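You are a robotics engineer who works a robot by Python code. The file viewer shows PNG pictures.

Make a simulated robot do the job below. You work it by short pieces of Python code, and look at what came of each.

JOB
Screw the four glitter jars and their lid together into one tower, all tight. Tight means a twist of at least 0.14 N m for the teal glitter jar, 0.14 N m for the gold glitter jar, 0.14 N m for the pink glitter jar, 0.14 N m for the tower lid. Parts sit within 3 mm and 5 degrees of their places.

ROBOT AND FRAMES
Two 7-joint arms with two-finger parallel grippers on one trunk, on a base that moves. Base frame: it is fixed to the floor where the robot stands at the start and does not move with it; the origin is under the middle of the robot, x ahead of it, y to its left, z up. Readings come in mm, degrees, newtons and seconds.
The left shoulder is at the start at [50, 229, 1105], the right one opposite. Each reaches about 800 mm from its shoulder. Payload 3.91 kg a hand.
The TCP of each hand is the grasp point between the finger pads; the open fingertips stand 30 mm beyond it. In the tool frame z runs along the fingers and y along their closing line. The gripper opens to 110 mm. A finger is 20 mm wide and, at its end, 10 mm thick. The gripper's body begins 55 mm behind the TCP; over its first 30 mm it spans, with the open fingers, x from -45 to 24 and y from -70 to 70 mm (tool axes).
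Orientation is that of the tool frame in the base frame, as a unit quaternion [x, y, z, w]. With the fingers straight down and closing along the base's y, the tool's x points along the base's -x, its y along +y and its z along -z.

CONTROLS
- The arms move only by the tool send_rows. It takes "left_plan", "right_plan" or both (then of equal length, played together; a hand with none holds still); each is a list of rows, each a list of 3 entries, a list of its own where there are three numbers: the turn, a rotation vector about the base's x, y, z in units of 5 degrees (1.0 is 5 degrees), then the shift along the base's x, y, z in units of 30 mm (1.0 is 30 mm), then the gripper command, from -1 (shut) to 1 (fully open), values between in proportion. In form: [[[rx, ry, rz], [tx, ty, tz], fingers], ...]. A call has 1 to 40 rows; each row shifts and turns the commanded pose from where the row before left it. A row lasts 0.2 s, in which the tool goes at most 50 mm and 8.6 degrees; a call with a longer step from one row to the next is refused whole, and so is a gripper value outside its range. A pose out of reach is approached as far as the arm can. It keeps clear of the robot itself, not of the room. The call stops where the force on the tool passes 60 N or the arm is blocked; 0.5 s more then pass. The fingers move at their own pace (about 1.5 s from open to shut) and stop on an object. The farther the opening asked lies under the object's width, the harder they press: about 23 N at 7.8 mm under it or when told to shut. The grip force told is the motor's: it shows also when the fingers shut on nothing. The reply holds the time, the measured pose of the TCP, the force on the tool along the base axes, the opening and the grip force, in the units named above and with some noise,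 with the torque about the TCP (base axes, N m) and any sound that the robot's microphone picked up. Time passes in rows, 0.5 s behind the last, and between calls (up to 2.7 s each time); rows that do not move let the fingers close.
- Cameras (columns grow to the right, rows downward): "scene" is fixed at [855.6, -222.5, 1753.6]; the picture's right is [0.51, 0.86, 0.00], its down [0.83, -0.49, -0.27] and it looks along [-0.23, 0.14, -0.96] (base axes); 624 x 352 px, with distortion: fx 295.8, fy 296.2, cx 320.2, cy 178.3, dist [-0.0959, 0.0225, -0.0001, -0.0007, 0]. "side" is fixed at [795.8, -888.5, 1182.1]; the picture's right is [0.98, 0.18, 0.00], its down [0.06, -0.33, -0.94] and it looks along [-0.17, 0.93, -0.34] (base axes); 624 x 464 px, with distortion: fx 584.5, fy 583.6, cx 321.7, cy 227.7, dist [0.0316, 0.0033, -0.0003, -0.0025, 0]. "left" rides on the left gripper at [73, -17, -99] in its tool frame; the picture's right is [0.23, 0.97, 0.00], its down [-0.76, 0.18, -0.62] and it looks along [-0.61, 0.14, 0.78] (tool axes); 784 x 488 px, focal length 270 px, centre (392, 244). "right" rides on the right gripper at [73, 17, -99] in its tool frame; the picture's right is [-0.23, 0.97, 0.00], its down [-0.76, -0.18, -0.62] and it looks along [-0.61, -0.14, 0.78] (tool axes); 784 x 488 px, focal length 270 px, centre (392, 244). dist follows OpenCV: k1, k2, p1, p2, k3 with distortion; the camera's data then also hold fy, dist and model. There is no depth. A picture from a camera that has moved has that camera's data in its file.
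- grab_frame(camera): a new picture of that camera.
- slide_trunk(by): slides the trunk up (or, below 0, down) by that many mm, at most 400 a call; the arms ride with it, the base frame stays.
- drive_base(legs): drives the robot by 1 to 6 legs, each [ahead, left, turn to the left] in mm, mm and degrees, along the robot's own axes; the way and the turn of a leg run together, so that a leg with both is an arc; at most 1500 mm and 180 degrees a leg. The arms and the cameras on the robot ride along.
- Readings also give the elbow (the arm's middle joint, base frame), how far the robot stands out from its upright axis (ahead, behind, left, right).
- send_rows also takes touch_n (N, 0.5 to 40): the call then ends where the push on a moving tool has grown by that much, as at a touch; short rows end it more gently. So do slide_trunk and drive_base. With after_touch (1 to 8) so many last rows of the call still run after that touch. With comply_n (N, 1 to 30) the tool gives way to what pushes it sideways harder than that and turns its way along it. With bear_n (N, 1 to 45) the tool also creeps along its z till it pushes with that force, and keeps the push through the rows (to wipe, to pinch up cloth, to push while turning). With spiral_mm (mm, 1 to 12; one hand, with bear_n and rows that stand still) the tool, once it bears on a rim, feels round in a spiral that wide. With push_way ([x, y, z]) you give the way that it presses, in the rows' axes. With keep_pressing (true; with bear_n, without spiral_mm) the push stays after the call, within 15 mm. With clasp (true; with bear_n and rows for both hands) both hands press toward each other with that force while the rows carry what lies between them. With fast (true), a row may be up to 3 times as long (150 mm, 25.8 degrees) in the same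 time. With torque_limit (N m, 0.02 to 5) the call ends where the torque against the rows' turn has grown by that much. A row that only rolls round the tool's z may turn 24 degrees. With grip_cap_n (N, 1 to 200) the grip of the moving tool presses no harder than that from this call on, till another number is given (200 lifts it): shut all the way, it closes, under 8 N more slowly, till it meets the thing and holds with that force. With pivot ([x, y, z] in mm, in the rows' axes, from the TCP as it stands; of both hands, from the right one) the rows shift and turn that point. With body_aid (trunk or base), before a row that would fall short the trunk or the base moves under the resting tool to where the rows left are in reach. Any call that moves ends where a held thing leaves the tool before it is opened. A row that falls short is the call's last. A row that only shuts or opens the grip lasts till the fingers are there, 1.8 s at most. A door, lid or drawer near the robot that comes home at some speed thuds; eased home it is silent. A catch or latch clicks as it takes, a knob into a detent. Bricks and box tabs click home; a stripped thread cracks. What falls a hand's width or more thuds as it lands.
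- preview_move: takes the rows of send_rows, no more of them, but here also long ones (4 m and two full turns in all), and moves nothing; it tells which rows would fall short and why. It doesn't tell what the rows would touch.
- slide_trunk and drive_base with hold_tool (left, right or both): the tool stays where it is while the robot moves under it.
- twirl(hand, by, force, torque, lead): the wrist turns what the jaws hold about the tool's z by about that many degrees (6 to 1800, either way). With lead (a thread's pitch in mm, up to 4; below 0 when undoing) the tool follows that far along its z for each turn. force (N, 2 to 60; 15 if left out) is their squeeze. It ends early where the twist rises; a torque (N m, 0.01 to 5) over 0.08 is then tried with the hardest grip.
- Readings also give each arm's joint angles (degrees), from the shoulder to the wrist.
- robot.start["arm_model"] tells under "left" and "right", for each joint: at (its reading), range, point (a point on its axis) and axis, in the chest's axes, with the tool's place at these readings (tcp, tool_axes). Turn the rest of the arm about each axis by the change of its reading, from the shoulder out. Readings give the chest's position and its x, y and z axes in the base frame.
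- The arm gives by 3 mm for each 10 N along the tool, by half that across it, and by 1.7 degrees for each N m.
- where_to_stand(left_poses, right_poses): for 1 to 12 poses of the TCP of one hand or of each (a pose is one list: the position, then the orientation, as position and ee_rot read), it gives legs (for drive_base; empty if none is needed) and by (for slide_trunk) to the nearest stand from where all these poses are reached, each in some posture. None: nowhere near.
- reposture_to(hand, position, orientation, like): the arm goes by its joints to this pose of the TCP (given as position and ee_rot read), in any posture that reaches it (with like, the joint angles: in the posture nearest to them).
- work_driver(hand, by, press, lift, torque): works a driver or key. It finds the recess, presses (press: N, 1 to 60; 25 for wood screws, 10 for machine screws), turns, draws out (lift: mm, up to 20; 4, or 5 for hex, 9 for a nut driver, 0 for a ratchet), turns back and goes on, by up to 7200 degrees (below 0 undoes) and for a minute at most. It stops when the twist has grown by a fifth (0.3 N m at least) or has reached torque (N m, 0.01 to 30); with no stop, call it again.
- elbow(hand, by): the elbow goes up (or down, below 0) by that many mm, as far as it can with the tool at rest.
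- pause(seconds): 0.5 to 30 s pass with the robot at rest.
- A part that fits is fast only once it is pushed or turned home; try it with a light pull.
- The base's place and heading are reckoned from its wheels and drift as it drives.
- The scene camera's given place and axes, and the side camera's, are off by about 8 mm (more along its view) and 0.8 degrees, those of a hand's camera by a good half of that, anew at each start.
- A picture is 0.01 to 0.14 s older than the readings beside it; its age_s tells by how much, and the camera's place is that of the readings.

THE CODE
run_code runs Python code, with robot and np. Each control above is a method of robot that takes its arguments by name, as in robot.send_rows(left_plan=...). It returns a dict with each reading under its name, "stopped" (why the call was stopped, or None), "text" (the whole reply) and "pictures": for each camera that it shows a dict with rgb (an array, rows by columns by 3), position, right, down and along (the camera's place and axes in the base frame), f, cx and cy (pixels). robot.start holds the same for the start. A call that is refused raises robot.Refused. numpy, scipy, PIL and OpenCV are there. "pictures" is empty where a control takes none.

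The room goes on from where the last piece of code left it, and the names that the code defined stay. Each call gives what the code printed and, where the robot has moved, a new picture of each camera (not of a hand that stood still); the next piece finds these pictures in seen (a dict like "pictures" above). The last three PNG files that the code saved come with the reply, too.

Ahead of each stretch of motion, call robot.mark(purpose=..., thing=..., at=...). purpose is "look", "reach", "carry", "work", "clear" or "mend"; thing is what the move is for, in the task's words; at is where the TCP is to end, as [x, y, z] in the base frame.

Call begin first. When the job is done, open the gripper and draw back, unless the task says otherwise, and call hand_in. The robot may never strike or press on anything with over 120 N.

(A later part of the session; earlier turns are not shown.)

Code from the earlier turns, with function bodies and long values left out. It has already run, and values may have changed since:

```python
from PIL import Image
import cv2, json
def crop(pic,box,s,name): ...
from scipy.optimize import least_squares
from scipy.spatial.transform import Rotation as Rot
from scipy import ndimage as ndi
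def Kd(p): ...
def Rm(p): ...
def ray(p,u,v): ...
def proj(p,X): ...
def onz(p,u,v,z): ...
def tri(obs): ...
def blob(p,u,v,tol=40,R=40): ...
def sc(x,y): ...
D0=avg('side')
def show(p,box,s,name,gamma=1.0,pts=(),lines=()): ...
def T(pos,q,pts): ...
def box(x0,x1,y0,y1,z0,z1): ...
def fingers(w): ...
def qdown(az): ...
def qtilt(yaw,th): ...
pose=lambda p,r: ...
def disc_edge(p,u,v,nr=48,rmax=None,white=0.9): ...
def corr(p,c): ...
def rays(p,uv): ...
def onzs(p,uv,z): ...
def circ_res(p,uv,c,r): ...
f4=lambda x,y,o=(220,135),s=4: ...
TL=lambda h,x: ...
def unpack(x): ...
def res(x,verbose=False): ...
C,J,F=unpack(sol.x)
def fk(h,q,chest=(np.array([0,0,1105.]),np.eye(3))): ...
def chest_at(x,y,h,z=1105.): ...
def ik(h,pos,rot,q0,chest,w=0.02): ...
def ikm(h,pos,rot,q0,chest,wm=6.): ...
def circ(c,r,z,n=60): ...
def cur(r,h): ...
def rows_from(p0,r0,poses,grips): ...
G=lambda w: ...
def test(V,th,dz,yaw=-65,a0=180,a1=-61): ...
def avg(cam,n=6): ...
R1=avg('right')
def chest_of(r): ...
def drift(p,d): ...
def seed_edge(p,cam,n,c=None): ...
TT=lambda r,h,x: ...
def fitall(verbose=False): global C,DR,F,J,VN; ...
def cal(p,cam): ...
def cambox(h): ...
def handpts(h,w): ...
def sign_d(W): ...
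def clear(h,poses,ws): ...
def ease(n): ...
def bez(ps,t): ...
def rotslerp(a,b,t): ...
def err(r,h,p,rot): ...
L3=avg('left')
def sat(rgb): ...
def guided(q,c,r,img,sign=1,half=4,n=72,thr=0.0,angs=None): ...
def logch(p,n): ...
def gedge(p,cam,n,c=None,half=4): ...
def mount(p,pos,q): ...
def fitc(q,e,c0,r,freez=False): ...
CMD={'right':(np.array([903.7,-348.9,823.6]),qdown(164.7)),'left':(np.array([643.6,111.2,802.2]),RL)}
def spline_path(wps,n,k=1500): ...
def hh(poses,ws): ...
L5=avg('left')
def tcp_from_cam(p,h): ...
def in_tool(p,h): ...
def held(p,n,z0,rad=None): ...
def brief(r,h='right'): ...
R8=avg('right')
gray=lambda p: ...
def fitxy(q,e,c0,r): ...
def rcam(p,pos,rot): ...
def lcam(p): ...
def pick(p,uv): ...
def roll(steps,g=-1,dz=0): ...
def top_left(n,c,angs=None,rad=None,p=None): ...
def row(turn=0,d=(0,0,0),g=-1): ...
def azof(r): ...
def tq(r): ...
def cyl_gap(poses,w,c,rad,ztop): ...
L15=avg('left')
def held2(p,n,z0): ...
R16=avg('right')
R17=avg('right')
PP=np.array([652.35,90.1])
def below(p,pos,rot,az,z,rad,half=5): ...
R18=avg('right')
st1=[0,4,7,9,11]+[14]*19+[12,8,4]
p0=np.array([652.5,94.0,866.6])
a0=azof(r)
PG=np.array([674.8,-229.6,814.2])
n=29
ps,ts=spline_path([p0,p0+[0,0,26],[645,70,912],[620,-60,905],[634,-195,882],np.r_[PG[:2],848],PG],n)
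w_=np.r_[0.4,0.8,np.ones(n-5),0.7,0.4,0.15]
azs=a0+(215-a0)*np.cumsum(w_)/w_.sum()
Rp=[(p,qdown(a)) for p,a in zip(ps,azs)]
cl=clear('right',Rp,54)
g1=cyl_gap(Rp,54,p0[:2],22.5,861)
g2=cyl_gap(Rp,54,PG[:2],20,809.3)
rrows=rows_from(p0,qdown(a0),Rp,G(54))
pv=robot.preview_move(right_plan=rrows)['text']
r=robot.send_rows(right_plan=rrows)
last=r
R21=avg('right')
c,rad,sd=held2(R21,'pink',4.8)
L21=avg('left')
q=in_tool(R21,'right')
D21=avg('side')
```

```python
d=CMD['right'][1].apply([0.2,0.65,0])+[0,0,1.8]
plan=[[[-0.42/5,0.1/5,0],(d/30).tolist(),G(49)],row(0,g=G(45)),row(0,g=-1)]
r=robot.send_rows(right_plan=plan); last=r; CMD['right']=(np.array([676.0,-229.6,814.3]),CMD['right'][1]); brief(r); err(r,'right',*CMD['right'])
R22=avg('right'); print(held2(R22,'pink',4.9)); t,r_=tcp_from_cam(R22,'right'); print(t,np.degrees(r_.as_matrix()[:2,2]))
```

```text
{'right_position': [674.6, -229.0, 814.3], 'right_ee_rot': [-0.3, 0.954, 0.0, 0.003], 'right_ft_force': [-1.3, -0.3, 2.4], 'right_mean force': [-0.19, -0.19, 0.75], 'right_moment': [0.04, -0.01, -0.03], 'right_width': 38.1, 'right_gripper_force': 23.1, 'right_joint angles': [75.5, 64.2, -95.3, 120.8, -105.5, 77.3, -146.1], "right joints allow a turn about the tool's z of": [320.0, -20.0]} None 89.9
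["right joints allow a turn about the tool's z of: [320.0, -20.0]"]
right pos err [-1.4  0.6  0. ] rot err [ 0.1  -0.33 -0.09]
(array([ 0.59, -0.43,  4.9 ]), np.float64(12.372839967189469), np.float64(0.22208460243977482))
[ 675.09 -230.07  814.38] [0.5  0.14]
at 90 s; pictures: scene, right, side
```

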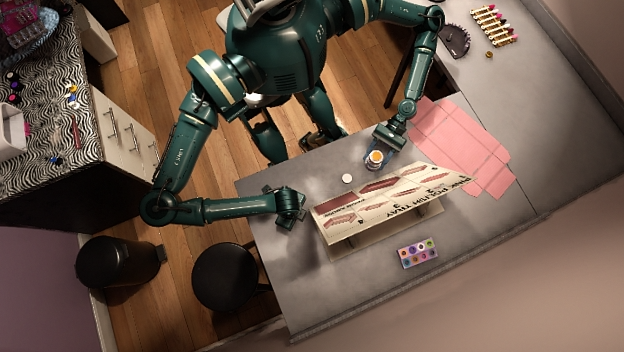

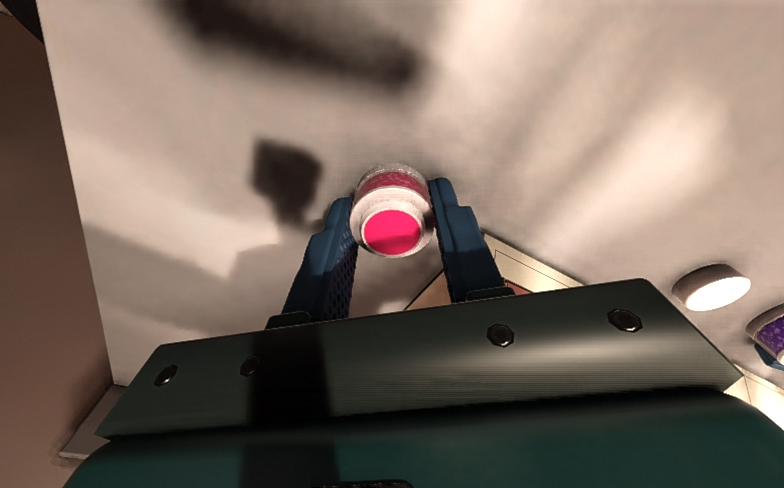

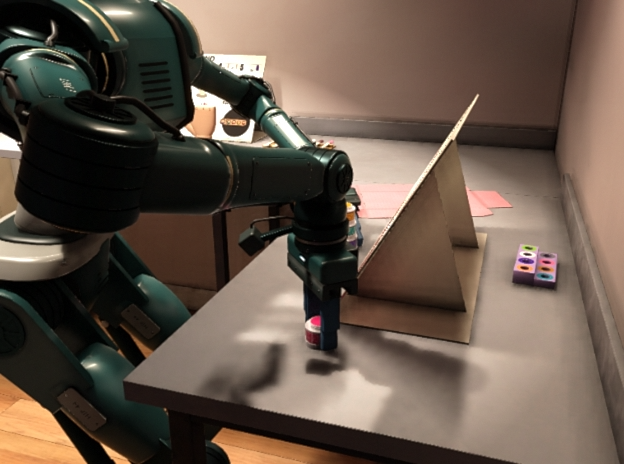

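```python
CMD['right']=(np.array([675.2,-229.5,814.3]),qdown(215)); p0=CMD['right'][0]; PT=np.array([652.9,93.5]); n=21
ps,ts=spline_path([p0,p0+[-6,0,22],[632,-185,868],[622,-60,903],[642,50,914],np.r_[PT,908.5]],n)
Rp=[(p,qdown(215+(256-215)*t)) for p,t in zip(ps,ease(n))]
cl=clear('right',Rp,38); print(cl[:,1].round(0)); print(hh(Rp,38).round(0))
gap=[max(np.linalg.norm(p[:2]-PT)-22.5-20,p[2]-35.4-861) for p in ps]; print(np.round(gap))
rrows=rows_from(*CMD['right'],Rp,-1); pv=robot.preview_move(right_plan=rrows)['text']; print(pv)
assert cl[:,1].min()>18 and 'every row' in pv and min(gap)>8
robot.mark(purpose='carry',thing='pink glitter jar',at=[*PT.tolist(),896])
r=robot.send_rows(right_plan=rrows); last=r; CMD['right']=Rp[-1]; brief(r); err(r,'right',*CMD['right'])
R23=avg('right');L23=avg('left'); J['pink'][3]=12.4; hc=held2(R23,'pink',4.9); print(hc, 'base',CMD['right'][1].apply(hc[0])[:2])
t,r_=tcp_from_cam(R23,'right'); print(t,np.degrees(r_.as_matrix()[:2,2]))
print(below(R23,*CMD['right'],256,855.5,22.2),below(R23,*CMD['right'],256,829.5,24.6),below(R23,*CMD['right'],256,803.6,27.1))
show(lcam(L23),(300,0,600,260),4,'a.png',0.7,(),[circ(PP,19.9,873.2),circ(PP,14.9,861),circ(PP,22.3,855.5)])
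qR=rcam(R23,*CMD['right'])
show(qR,(320,90,470,270),6,'b.png',0.7,(),[circ(PT,22.2,855.5),circ(PT,24.6,829.5),circ(PT,27.1,803.6),circ(PT,12.4,903.6)])
```

```text
[23. 29. 36. 42. 47. 44. 44. 51. 59. 65. 71. 76. 79. 79. 79. 78. 77. 75. 73. 71. 70.]
[252. 254. 256. 251. 244. 233. 216. 198. 179. 160. 142. 125. 110.  98.  89.  80.  75.  67.  58.  51.  46.]
[281. 281. 278. 270. 258. 242. 223. 202. 180. 156. 132. 109.  85.  62.  40.  20.  17.  17.  15.  13.  12.]
every row is in reach
{'right_position': [650.9, 93.8, 909.0], 'right_ee_rot': [-0.614, 0.789, 0.0, 0.004], 'right_ft_force': [0.0, 0.2, -0.6], 'right_moment': [0.0, 0.03, -0.01], 'right_width': 38.1, 'right_gripper_force': 23.5, 'right_joint angles': [87.8, 5.2, -88.5, 91.2, -92.5, 91.1, -159.6], "right joints allow a turn about the tool's z of": [330.0, -10.0]} None 94.5
["right joints allow a turn about the tool's z of: [330.0, -10.0]"]
right pos err [-2.   0.3  0.5] rot err [ 0.28 -0.36 -0.22]
(array([ 0.37, -0.47,  4.9 ]), np.float64(12.521393752681588), np.float64(0.7766142593230907)) base [ 0.36 -0.47]
[653.64  92.96 908.3 ] [0.37 0.32]
(array([1.9 , 0.35]), np.float64(0.34396836637787986), 37) (array([1.8 , 0.14]), np.float64(0.3581708661084842), 39) (array([1.52, 0.4 ]), np.float64(0.6416019158256414), 40)
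at 95 s; pictures: scene, right, side, a.png, b.png
```

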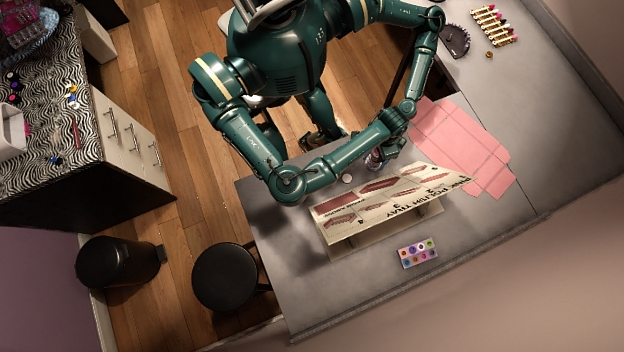

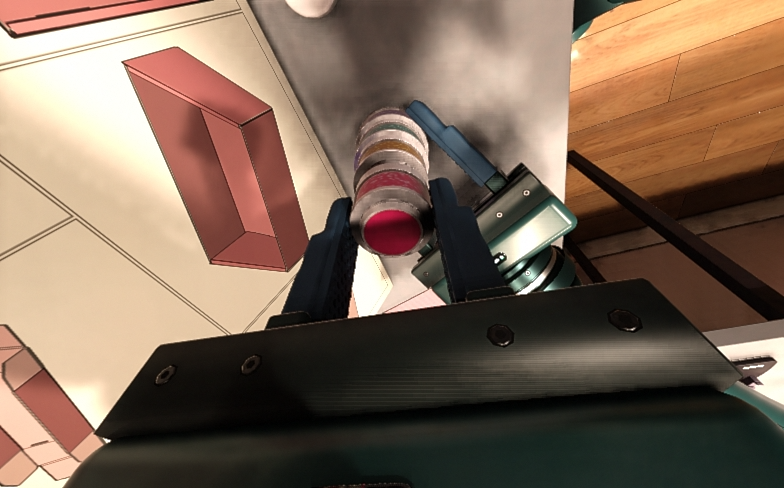

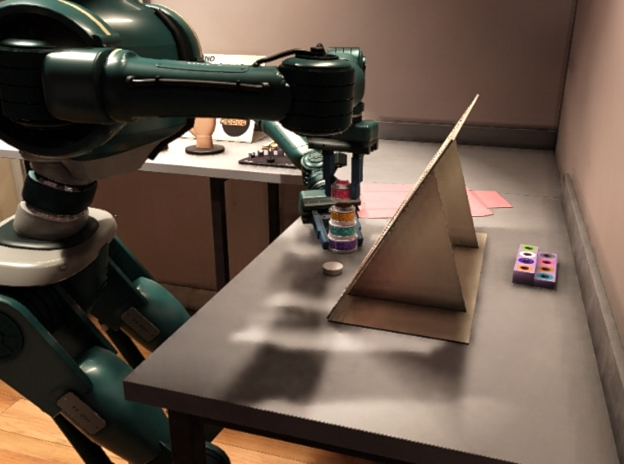

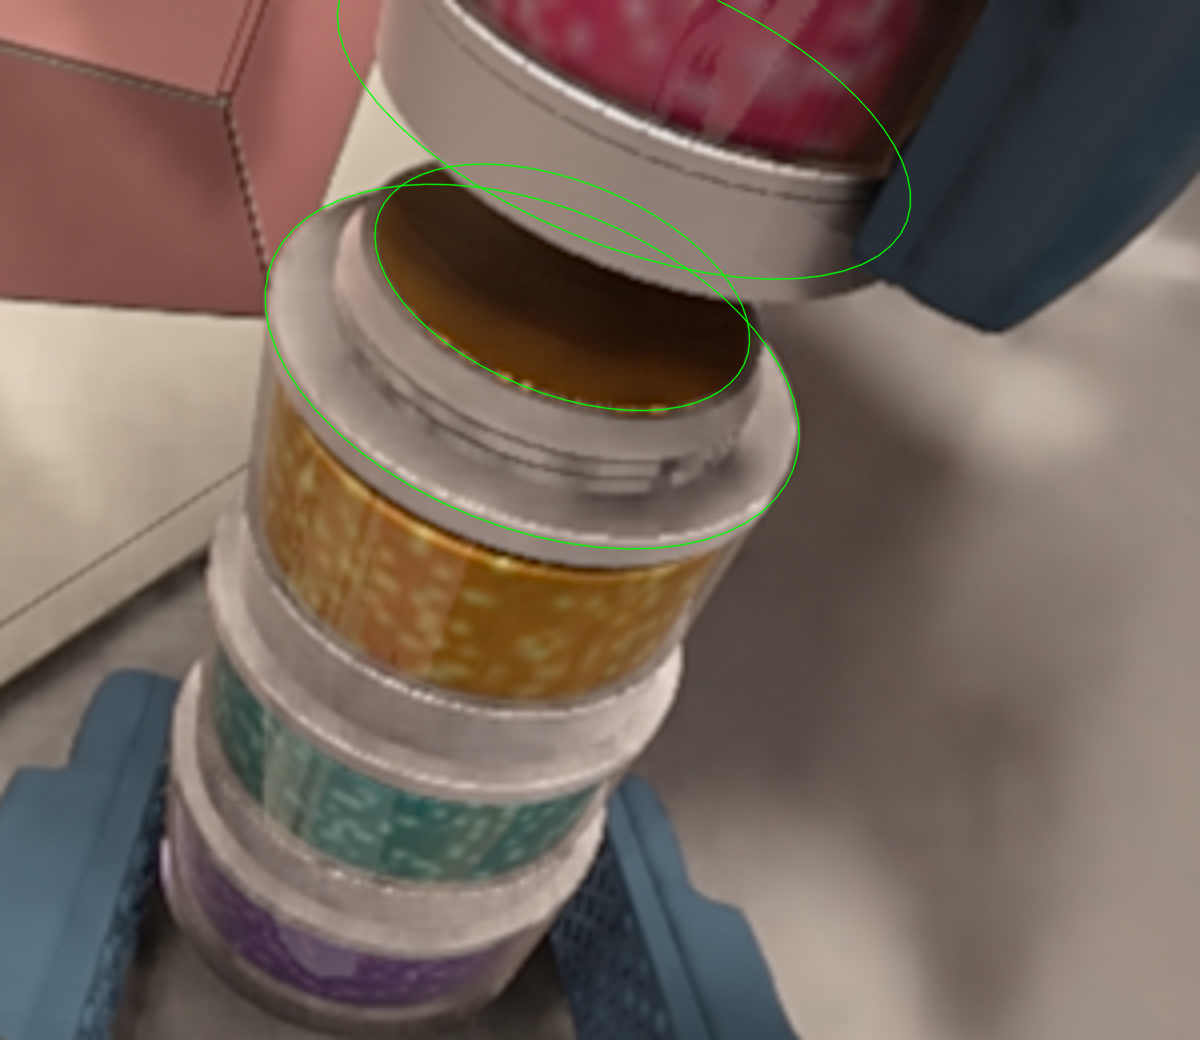

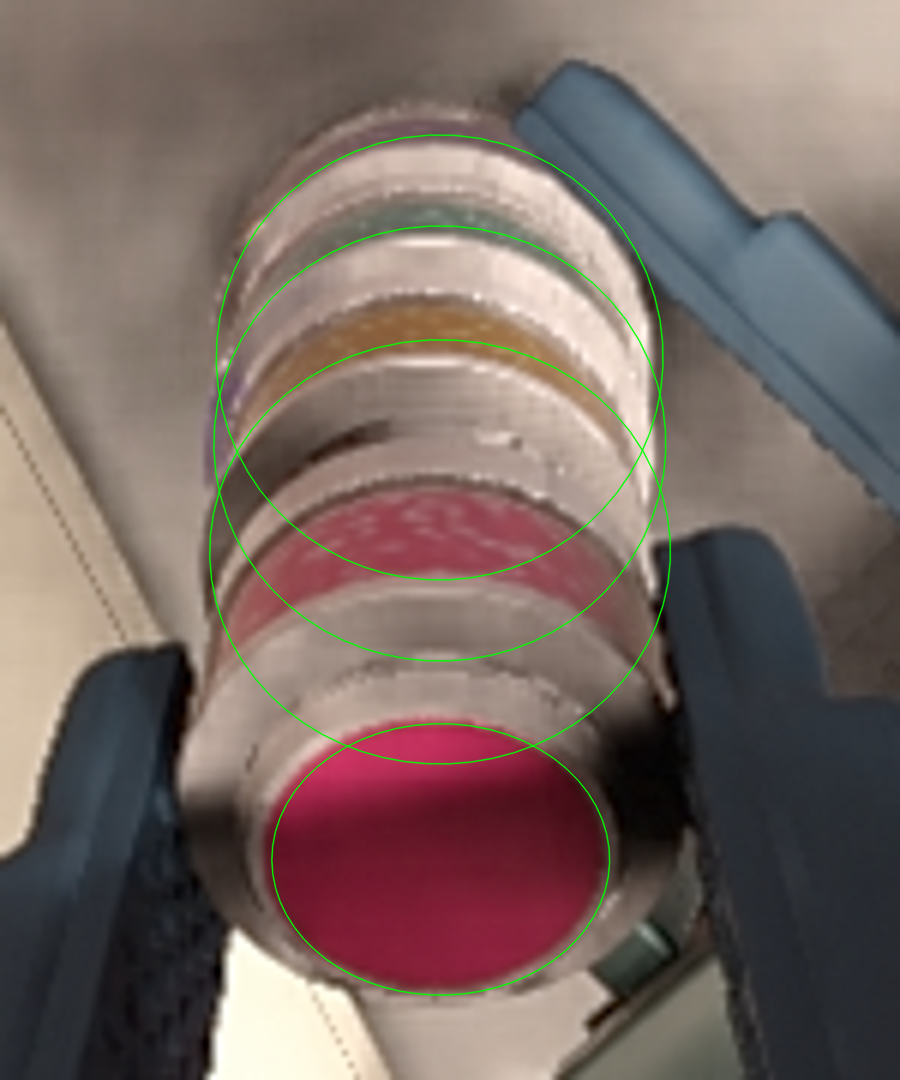

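```python
p0=CMD['right'][0]; PT=p0[:2]+[1.7,1.0]; Rt=Rot.from_rotvec(np.radians([-0.22,0.28,0]))*qdown(256)
Rp=[(np.r_[p0[:2]+(PT-p0[:2])*t,z],Rt) for z,t in zip((905.5,902,899.2),(.5,.9,1))]+[(np.r_[PT,z],Rt) for z in np.arange(898.2,889,-0.9)]
r=robot.send_rows(right_plan=rows_from(*CMD['right'],Rp,-1),touch_n=3); last=r; tq(r)
L24=avg('left');R24=avg('right')
hc=held2(R24,'pink',4.9); print(hc, 'base',qdown(256).apply(hc[0])[:2]); print(below(R24,np.r_[PT,895.6],qdown(256),256,855.5,22.2))
show(lcam(L24),(300,0,600,260),4,'a.png',0.7,(),[circ(PP,19.9,860.4),circ(PP,19.9,885.3),circ(PP,22.3,855.5)])
```

```text
az -104.4 j7 -160.3 R [0.02, -0.06, -0.02] [0.3, -1.1, 0.0] L [-0.07, 0.04, -0.01] [0.1, 0.9, 0.0] [653.1, 95.6, 897.4] 38.1 ["stopped in row 9 (right hand): the force on the tool changed by as much as was asked; the commanded pose now lies on the row's line, as far along as the tool got"]
(array([ 0.65, -0.36,  4.9 ]), np.float64(12.523511646210585), np.float64(0.7669640902703343)) base [ 0.19 -0.72]
(array([ 0.05, -1.45]), np.float64(0.23412848579141704), 36)
at 97 s; pictures: scene, right, side, a.png
```

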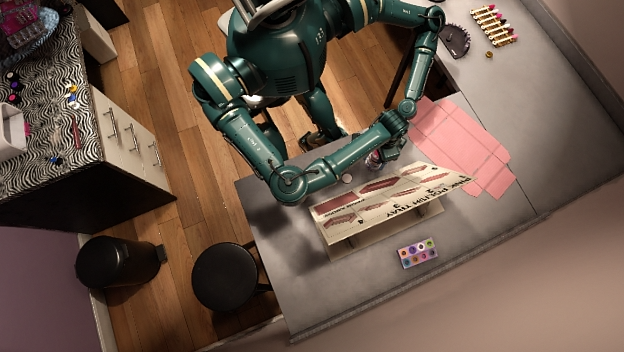

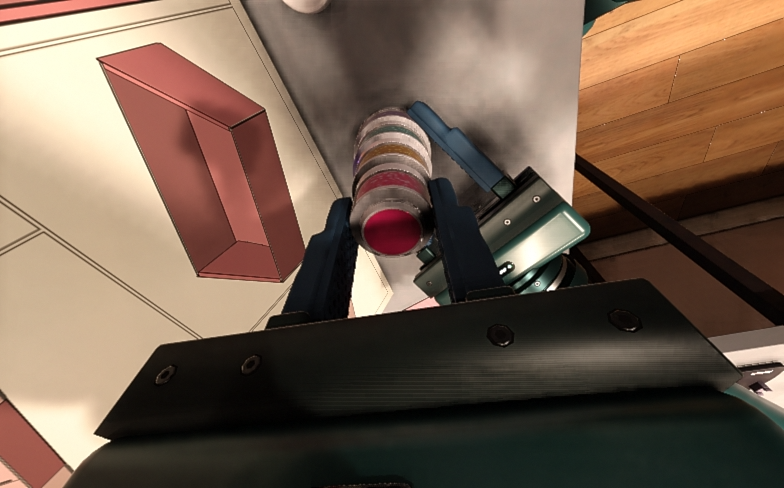

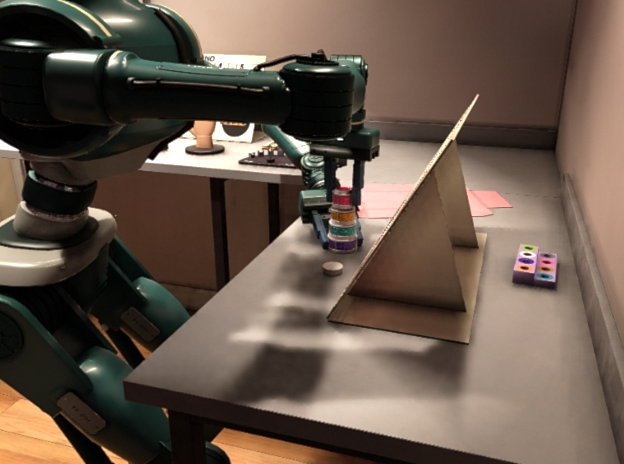

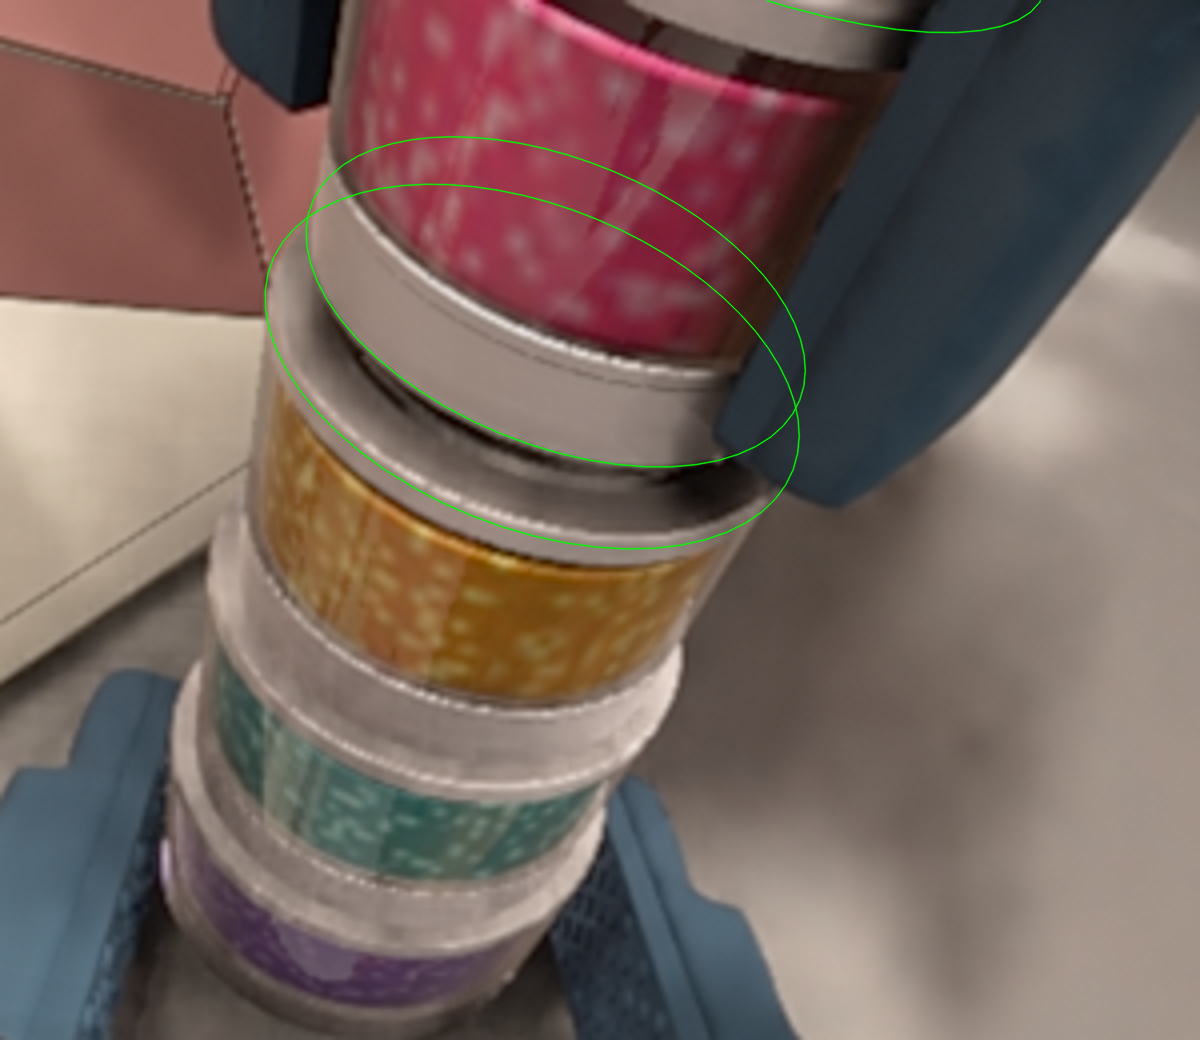

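```python
robot.mark(purpose='work',thing='pink glitter jar',at=[653.0,94.5,892])
try:
    r=robot.send_rows(right_plan=roll(st1),bear_n=4,torque_limit=0.12,pivot=[-0.15,-0.6,0])
except robot.Refused as ex:
    print('refused',ex); r=robot.send_rows(right_plan=roll(st1),bear_n=4,torque_limit=0.12)
last=r; tq(r); print(r['right_elbow'],r['right_joint angles'])
L25=avg('left')
show(lcam(L25),(300,0,600,260),4,'a.png',0.7,(),[circ(PP,19.9,858.2),circ(PP,19.9,883.1),circ(PP,22.3,855.5)])
```

```text
az -65.2 j7 159.9 R [-0.03, -0.01, 0.08] [0.8, -1.7, 4.7] L [0.02, -0.05, 0.0] [0.6, 0.8, -0.5] [652.4, 95.4, 893.9] 38.1 []
[660.7, -207.6, 1046.4] [79.0, 4.2, -81.3, 90.3, -101.0, 97.6, 159.9]
at 103 s; pictures: scene, right, side, a.png
```

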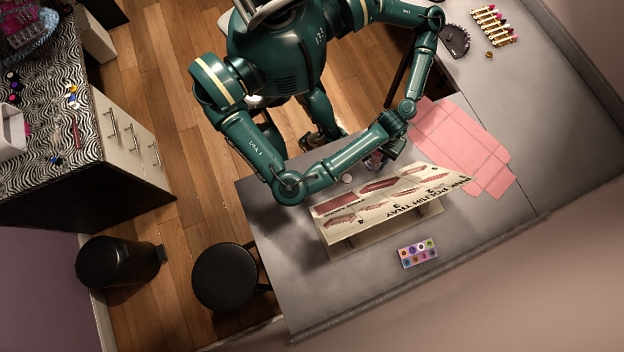

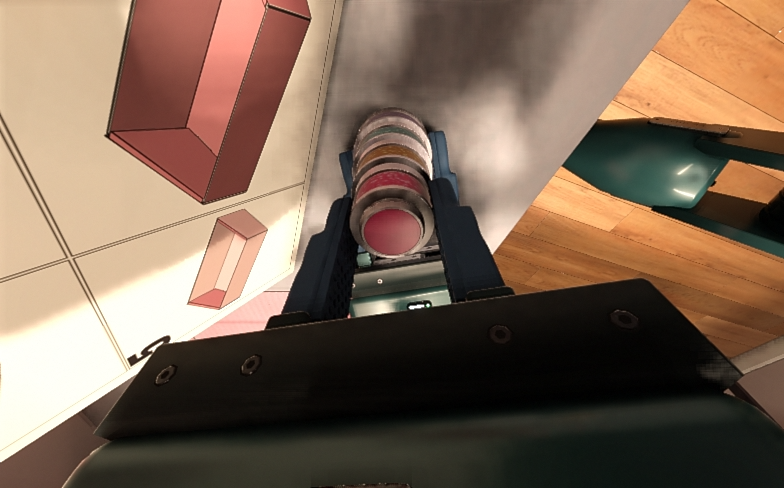

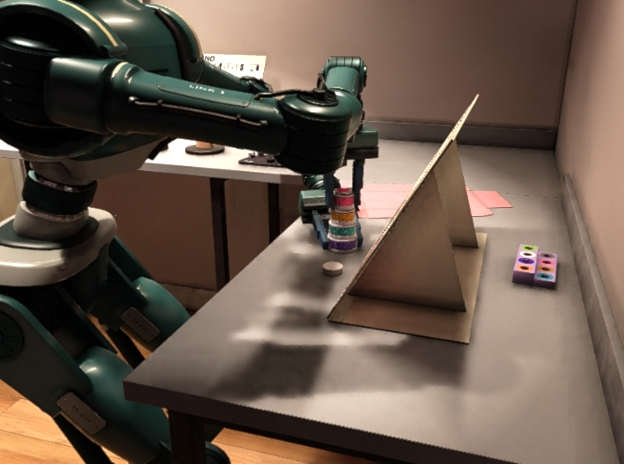

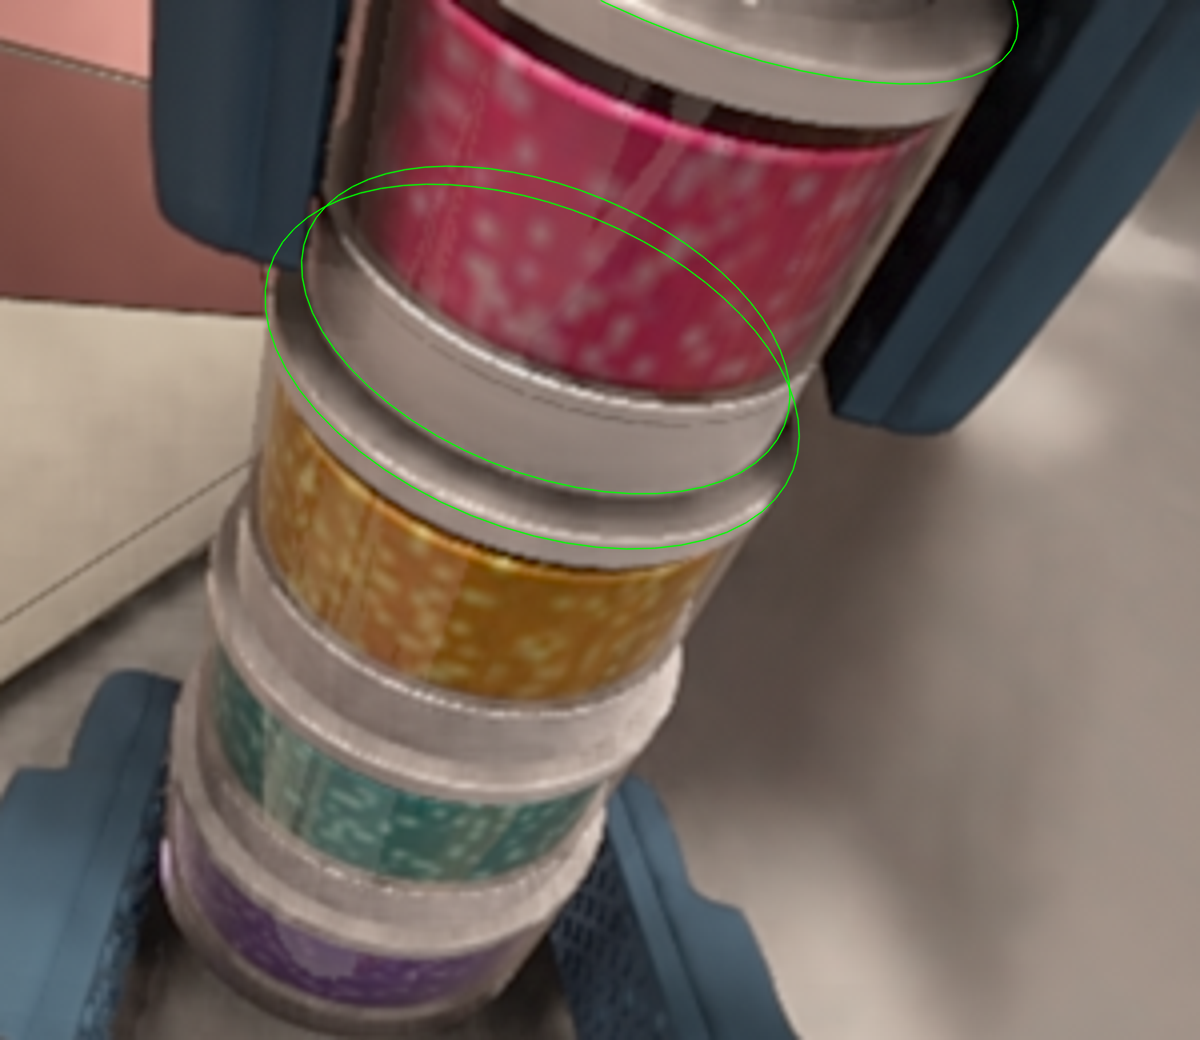

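```python
g=G(47)
plan=[row(0,g=g),row(8,(0.35,-0.8,1.3),g),row(18,g=g)]+[row(22.5,g=g)]*12+[row(16,g=g),row(7,g=g),row(0,g=-1)]
r=robot.send_rows(right_plan=plan); last=r; tq(r)
assert r['stopped'] is None and 36<r['right_width']<40
st2=[5,10]+[14]*11+[11,8,6,4,3,2,2,1.5,1.5]; print(sum(st2))
r=robot.send_rows(right_plan=roll(st2),bear_n=3,torque_limit=0.24); last=r; tq(r)
```

```text
az -106.1 j7 -158.3 R [0.01, 0.02, 0.0] [0.8, -0.6, 0.5] L [-0.01, -0.04, -0.03] [-0.9, 0.2, -0.2] [653.7, 95.2, 894.8] 38.1 []
208.0
az 46.1 j7 49.4 R [-0.15, 0.05, 0.19] [-0.5, -1.6, 3.4] L [0.03, 0.04, -0.16] [0.3, 2.3, 0.0] [652.6, 92.1, 891.0] 38.1 []
at 114 s; pictures: scene, right, side
```

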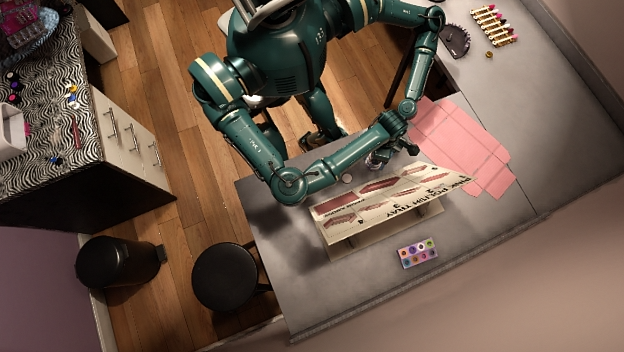

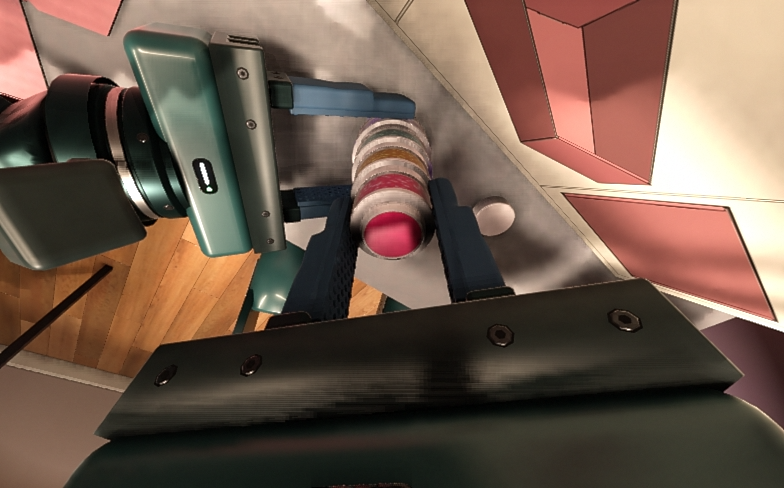

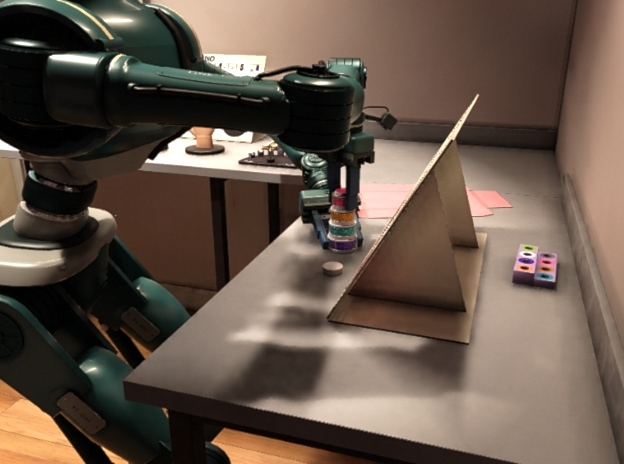

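```python
r=robot.send_rows(right_plan=roll([1.5,1.3,0.9])); last=r; tq(r)
R26=avg('right')
lid=np.array([655.5,-9,790.])
vs=[(cal(L3,'left'),'L3'),(lcam(L5),'L5'),(cal(R1,'right'),'R1'),(cal(D0,'side'),'D0'),(cal(R8,'right'),'R8'),(cal(R21,'right'),'R21')]
def lidfit(vs,c,rad):
    for half in(5,2.5):
        es=[guided(q,c,rad,gray(q),-1,half,60,5) for q,_ in vs]
        s=least_squares(lambda x:np.concatenate([circ_res(q,e,x[:3],x[3]) for (q,_),e in zip(vs,es)]),np.r_[c,rad],loss='soft_l1',f_scale=.3); c,rad=s.x[:3],s.x[3]
    return c,rad
lid,lr=lidfit(vs[:4],lid,17.3); print(lid,lr)
ims=[]
for q,nm in vs:
    u,v=proj(q,lid)[0].astype(int); h=45 if nm!='D0' else 15
    show(q,(u-h,v-h,u+h,v+h),450//(2*h),'t.png',0.8,(),[circ(lid,lr,lid[2]),circ(lid,lr,778.9)]); ims.append(np.array(Image.open('t.png')))
import os; os.remove('t.png')
Image.fromarray(np.vstack([np.hstack(ims[:3]),np.hstack(ims[3:])])).save('a.png')
```

```text
az 42.5 j7 53.1 R [-0.12, 0.06, 0.19] [-1.0, -1.1, 3.0] L [0.0, 0.01, -0.17] [0.9, 1.8, 0.5] [652.5, 92.2, 891.0] 38.1 []
[653.48 -12.31 789.58] 16.876704779637492
at 114 s; pictures: scene, right, side, a.png
```

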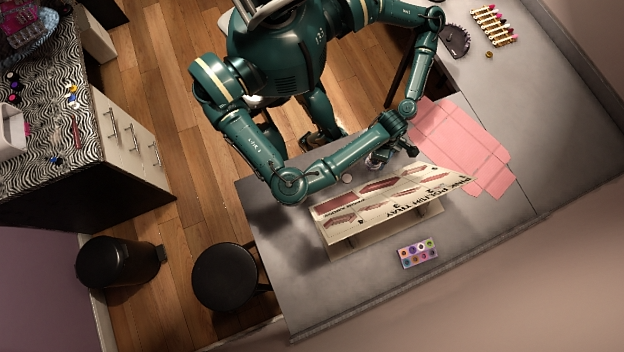

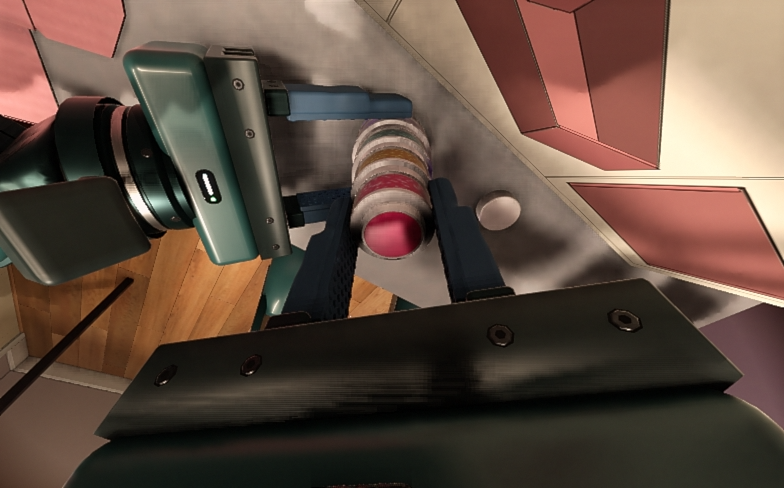

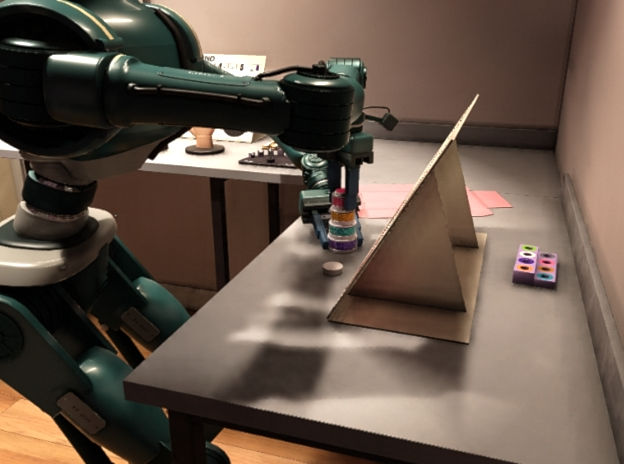

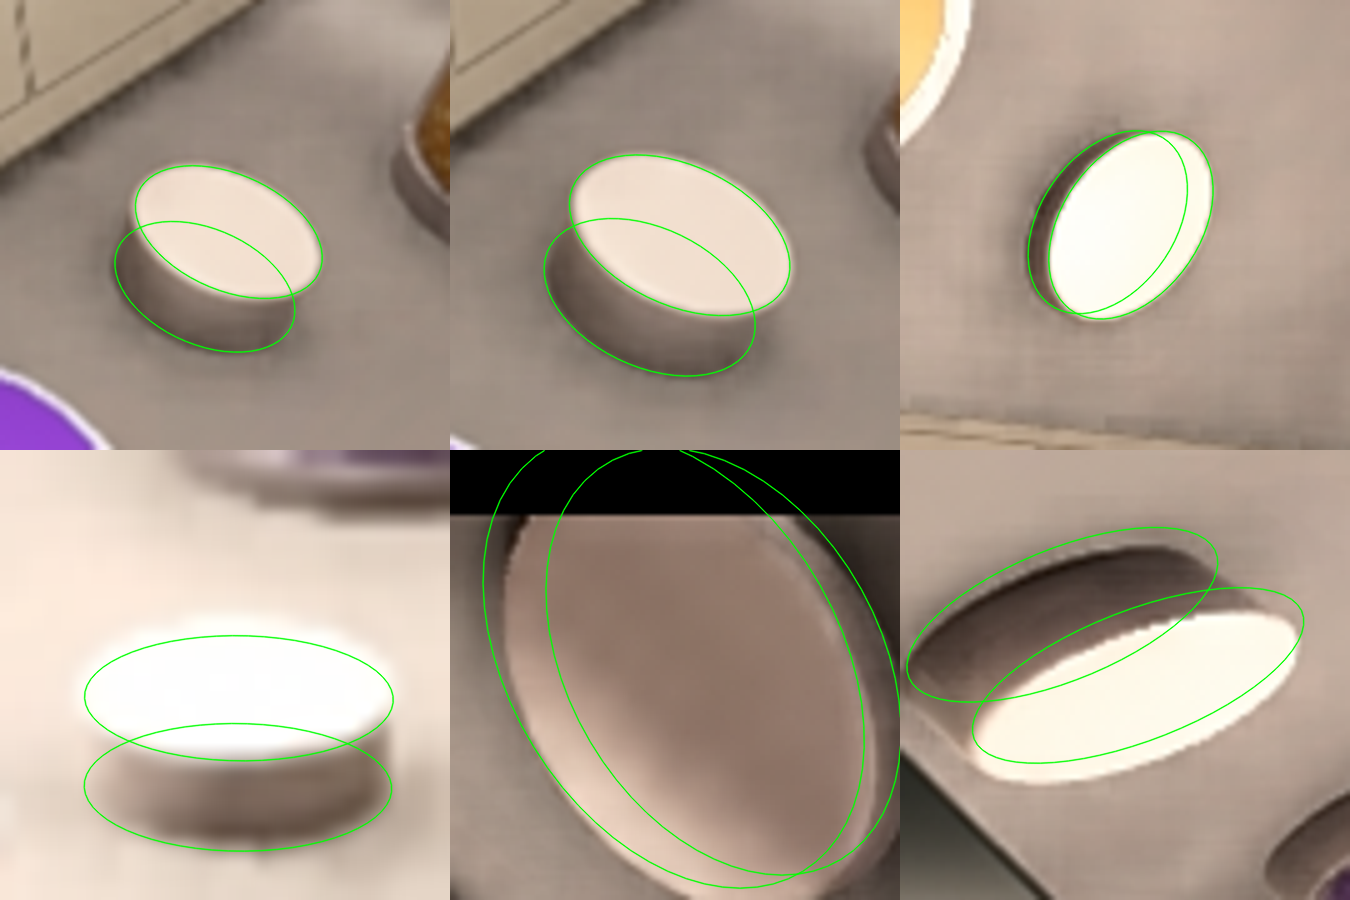

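```python
L26=avg('left')
def unwrap(p,rad,z0,z1,cen=None,a0=55,a1=165,q=None):
    q=q or lcam(p); cen=PP if cen is None else cen
    A=np.radians(np.arange(a0,a1,0.25)); Z=np.arange(z1,z0,-0.12)
    W=np.stack([cen[0]+rad*np.cos(A)[None]+0*Z[:,None],cen[1]+rad*np.sin(A)[None]+0*Z[:,None],Z[:,None]+0*A[None]],-1)
    uv=proj(q,W.reshape(-1,3)).reshape(len(Z),len(A),2).astype(np.float32)
    return cv2.remap(p['rgb'].astype(np.float32),uv[...,0],uv[...,1],cv2.INTER_CUBIC)
def hp(a): 
    g=np.log(np.clip(a.mean(2),3,255)); g=ndi.gaussian_filter(g,2)-ndi.gaussian_filter(g,9); return g-g.mean(0,keepdims=True)-g.mean(1,keepdims=True)
def turn_between(pa,pb,rad,z0,z1,rng_=30,**k):
    a,b=hp(unwrap(pa,rad,z0,z1,**k)),hp(unwrap(pb,rad,z0,z1,**k)); n=a.shape[1]; S=np.arange(-rng_*4,rng_*4+1)
    sc_=[np.corrcoef(a[:,max(0,-s):n-max(0,s)].ravel(),b[:,max(0,s):n-max(0,-s)].ravel())[0,1] for s in S]
    i=int(np.argmax(sc_)); return float(S[i]*0.25),round(float(sc_[i]),2)
bands={'purple':(26,787,799),'teal':(23.5,813,825),'gold':(21,839,851),'pink':(18.5,865,877)}
print('purple L5->L15',turn_between(L5,L15,*bands['purple']),'L15->L21',turn_between(L15,L21,*bands['purple']),'L21->L26',turn_between(L21,L26,*bands['purple']))
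print('teal L15->L21',turn_between(L15,L21,*bands['teal']),'L21->L26',turn_between(L21,L26,*bands['teal']))
print('gold L21->L26',turn_between(L21,L26,*bands['gold']))
rowsim=[np.hstack([unwrap(p,*bands[n]) for p in(L15,L21,L26)]) for n in('gold','teal','purple')]
Image.fromarray((255*(np.clip(np.vstack(rowsim),0,255)/255)**0.6).astype(np.uint8)).save('a.png')
show(lcam(L26),(300,0,600,260),4,'b.png',0.7,(),[circ(PP,19.9,856.6),circ(PP,22.3,855.5)])
```

```text
purple L5->L15 (0.0, 0.94) L15->L21 (0.0, 0.97) L21->L26 (0.0, 0.97)
teal L15->L21 (-0.5, 0.94) L21->L26 (-0.5, 0.95)
gold L21->L26 (-1.0, 0.79)
at 114 s; pictures: a.png, b.png
```

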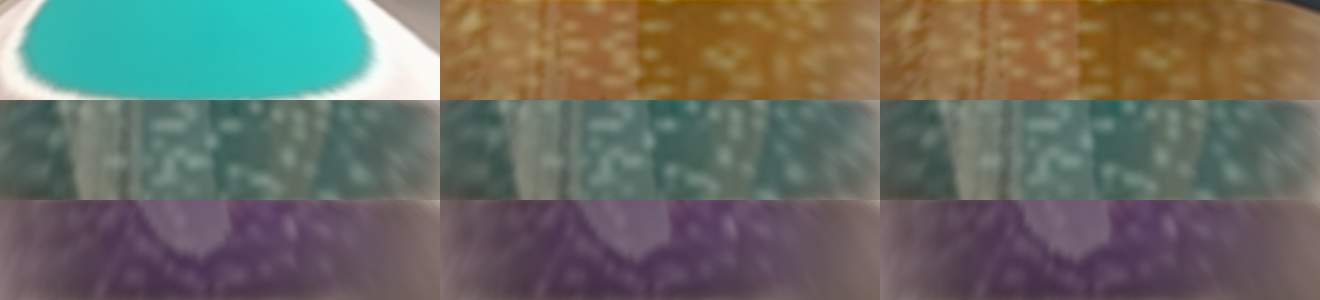

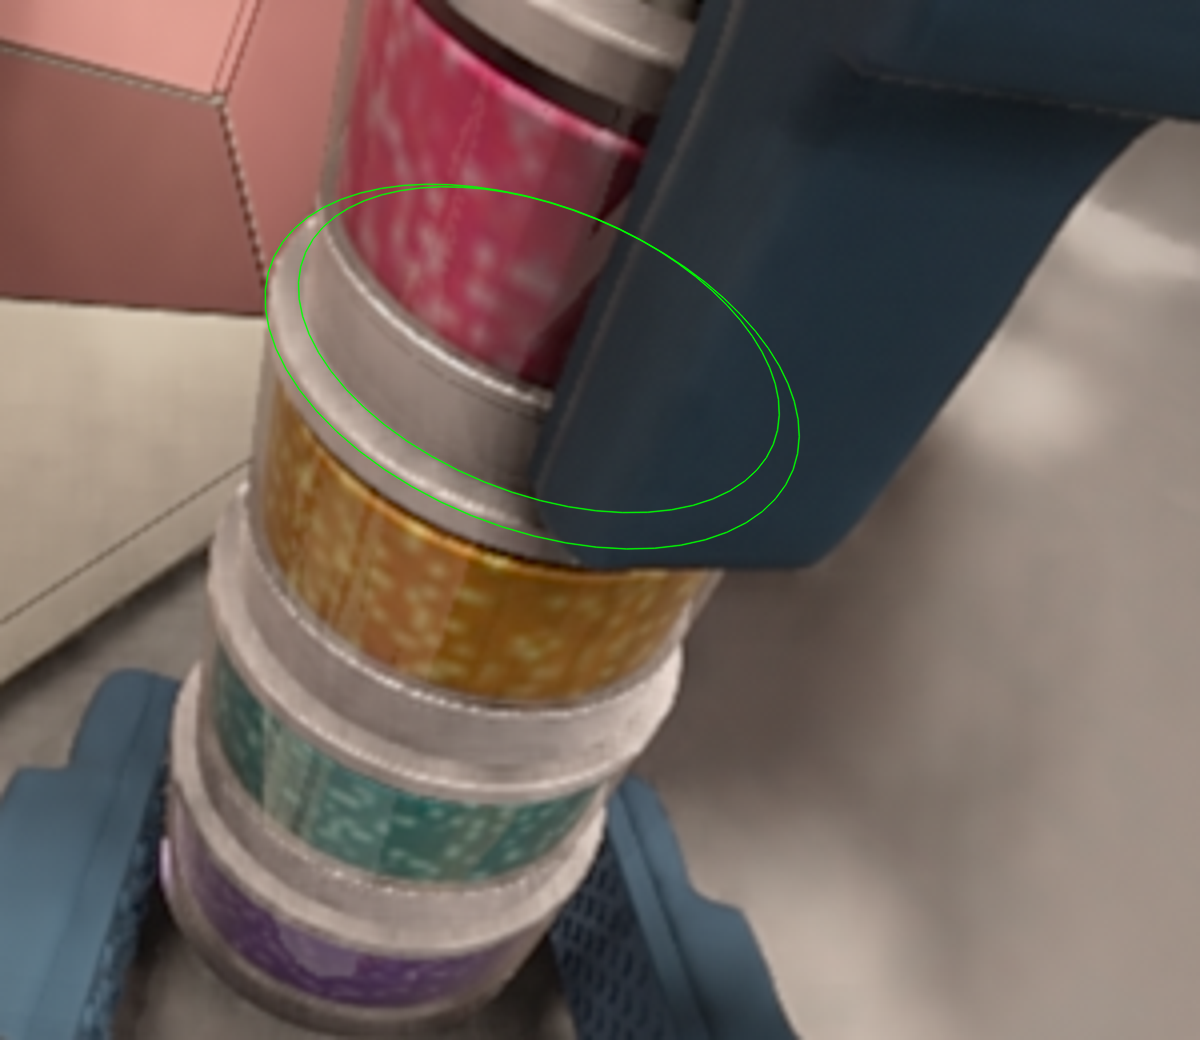

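```python
def tower_gap(poses,w,top=887):
    o=[]
    for p,r_ in poses:
        W=p+r_.apply(handpts('right',w)); dr0=np.linalg.norm(W[:,:2]-[652.6,92.5],axis=1); m=1e9
        for rad,zt in((20,top),(22.5,861),(25,835),(27.5,809)):
            dr=dr0-rad; dz=W[:,2]-zt; m=min(m,np.where((dr>0)&(dz>0),np.hypot(dr,dz),np.maximum(dr,dz)).min())
        o.append(m)
    return np.array(o)
p0=np.array([652.7,93.3,891.0]); a0=42.3
PG=np.array([653.6,-10.8,814.0]); n=21
ps,ts=spline_path([p0,p0+[0,0,27],[651,70,934],[650,10,915],np.r_[PG[:2],865],PG],n)
w_=np.r_[0.5,0.9,np.ones(n-5),0.7,0.4,0.15]; azs=a0+(192-a0)*np.cumsum(w_)/w_.sum()
Rp=[(p,qdown(a)) for p,a in zip(ps,azs)]
print(ps.round(0).T,np.diff(azs).max()); cl=clear('right',Rp,50); print(cl[:,1].round(0)); print(hh(Rp,50).round(0)); g1=tower_gap(Rp,50); print(g1.round(1))
rrows=rows_from(p0,qdown(a0),Rp,G(50)); pv=robot.preview_move(right_plan=rrows)['text']; print(pv)
assert cl[:,1].min()>15 and 'every row' in pv and g1.min()>3.5 and np.diff(azs).max()<8.55
robot.mark(purpose='clear',thing='pink glitter jar',at=p0.tolist())
r=robot.send_rows(right_plan=[row(0,g=G(50))]); tq(r)
robot.mark(purpose='reach',thing='tower lid',at=[653.6,-10.8,810.5])
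r=robot.send_rows(right_plan=rrows); last=r; CMD['right']=Rp[-1]; brief(r); err(r,'right',*CMD['right'])
R27=avg('right');L27=avg('left');D27=avg('side'); t,r_=tcp_from_cam(R27,'right'); print(t,np.degrees(r_.as_matrix()[:2,2]))
q=in_tool(R27,'right'); c=np.array([0,0,23.5])
show(q,(310,130,480,290),6,'a.png',0.7,(),[circ(c,17.3,c[2]),circ(c,17.3,c[2]+10.7)])
fl=[T([653.6,-12.3,813],qdown(192).as_quat(),b) for b in fingers(50)]
show(lcam(L27),(400,50,520,170),8,'b.png',0.7,(),fl)
show(cal(D27,'side'),(300,225,370,295),12,'c.png',0.6,(),fl)
```

```text
[[653. 653. 653. 653. 652. 651. 651. 651. 650. 650. 650. 651. 652. 653. 654. 654. 654. 654. 654. 654. 654.]
 [ 93.  93.  93.  93.  87.  76.  63.  50.  36.  22.  10.   1.  -5.  -9. -11. -11. -11. -11. -11. -11. -11.]
 [895. 901. 908. 918. 927. 932. 933. 931. 927. 922. 914. 903. 890. 877. 864. 852. 841. 831. 824. 818. 814.]] 8.026809651474537
[60. 61. 65. 69. 74. 76. 75. 72. 70. 67. 63. 58. 53. 49. 45. 43. 40. 32. 25. 22. 21.]
[ 26.  32.  39.  45.  57.  73.  88.  94.  98. 102.  98.  90.  81.  71.  62.  54.  49.  47.  47.  45.  44.]
[ 4.3  4.6  4.7  5.  10.5 16.4 18.4 20.1 24.8 31.3 37.7 41.6 41.  41.8 38.  30.4 27.8 27.3 26.5 25.9 23.9]
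every row is in reach
az 42.3 j7 53.1 R [0.01, -0.01, 0.01] [-0.2, 0.4, -0.6] L [0.02, 0.03, 0.0] [-0.1, 0.6, -0.2] [652.6, 93.1, 890.6] 50.1 []
{'right_position': [654.9, -9.5, 813.8], 'right_ee_rot': [-0.104, 0.995, -0.001, 0.001], 'right_ft_force': [0.6, 0.0, 0.6], 'right_moment': [-0.02, 0.0, 0.01], 'right_width': 50.1, 'right_gripper_force': 0.0, 'right_joint angles': [79.2, 23.1, -96.4, 106.1, -102.7, 82.8, -97.5], "right joints allow a turn about the tool's z of": [280.0, -70.0]} None 119.5
["right joints allow a turn about the tool's z of: [280.0, -70.0]"]
right pos err [ 1.3  1.3 -0.2] rot err [-0.1  -0.13 -0.07]
[655.64  -8.72 814.57] [ 0.2 -0.1]
at 119 s; pictures: scene, right, side, a.png, b.png, c.png
```

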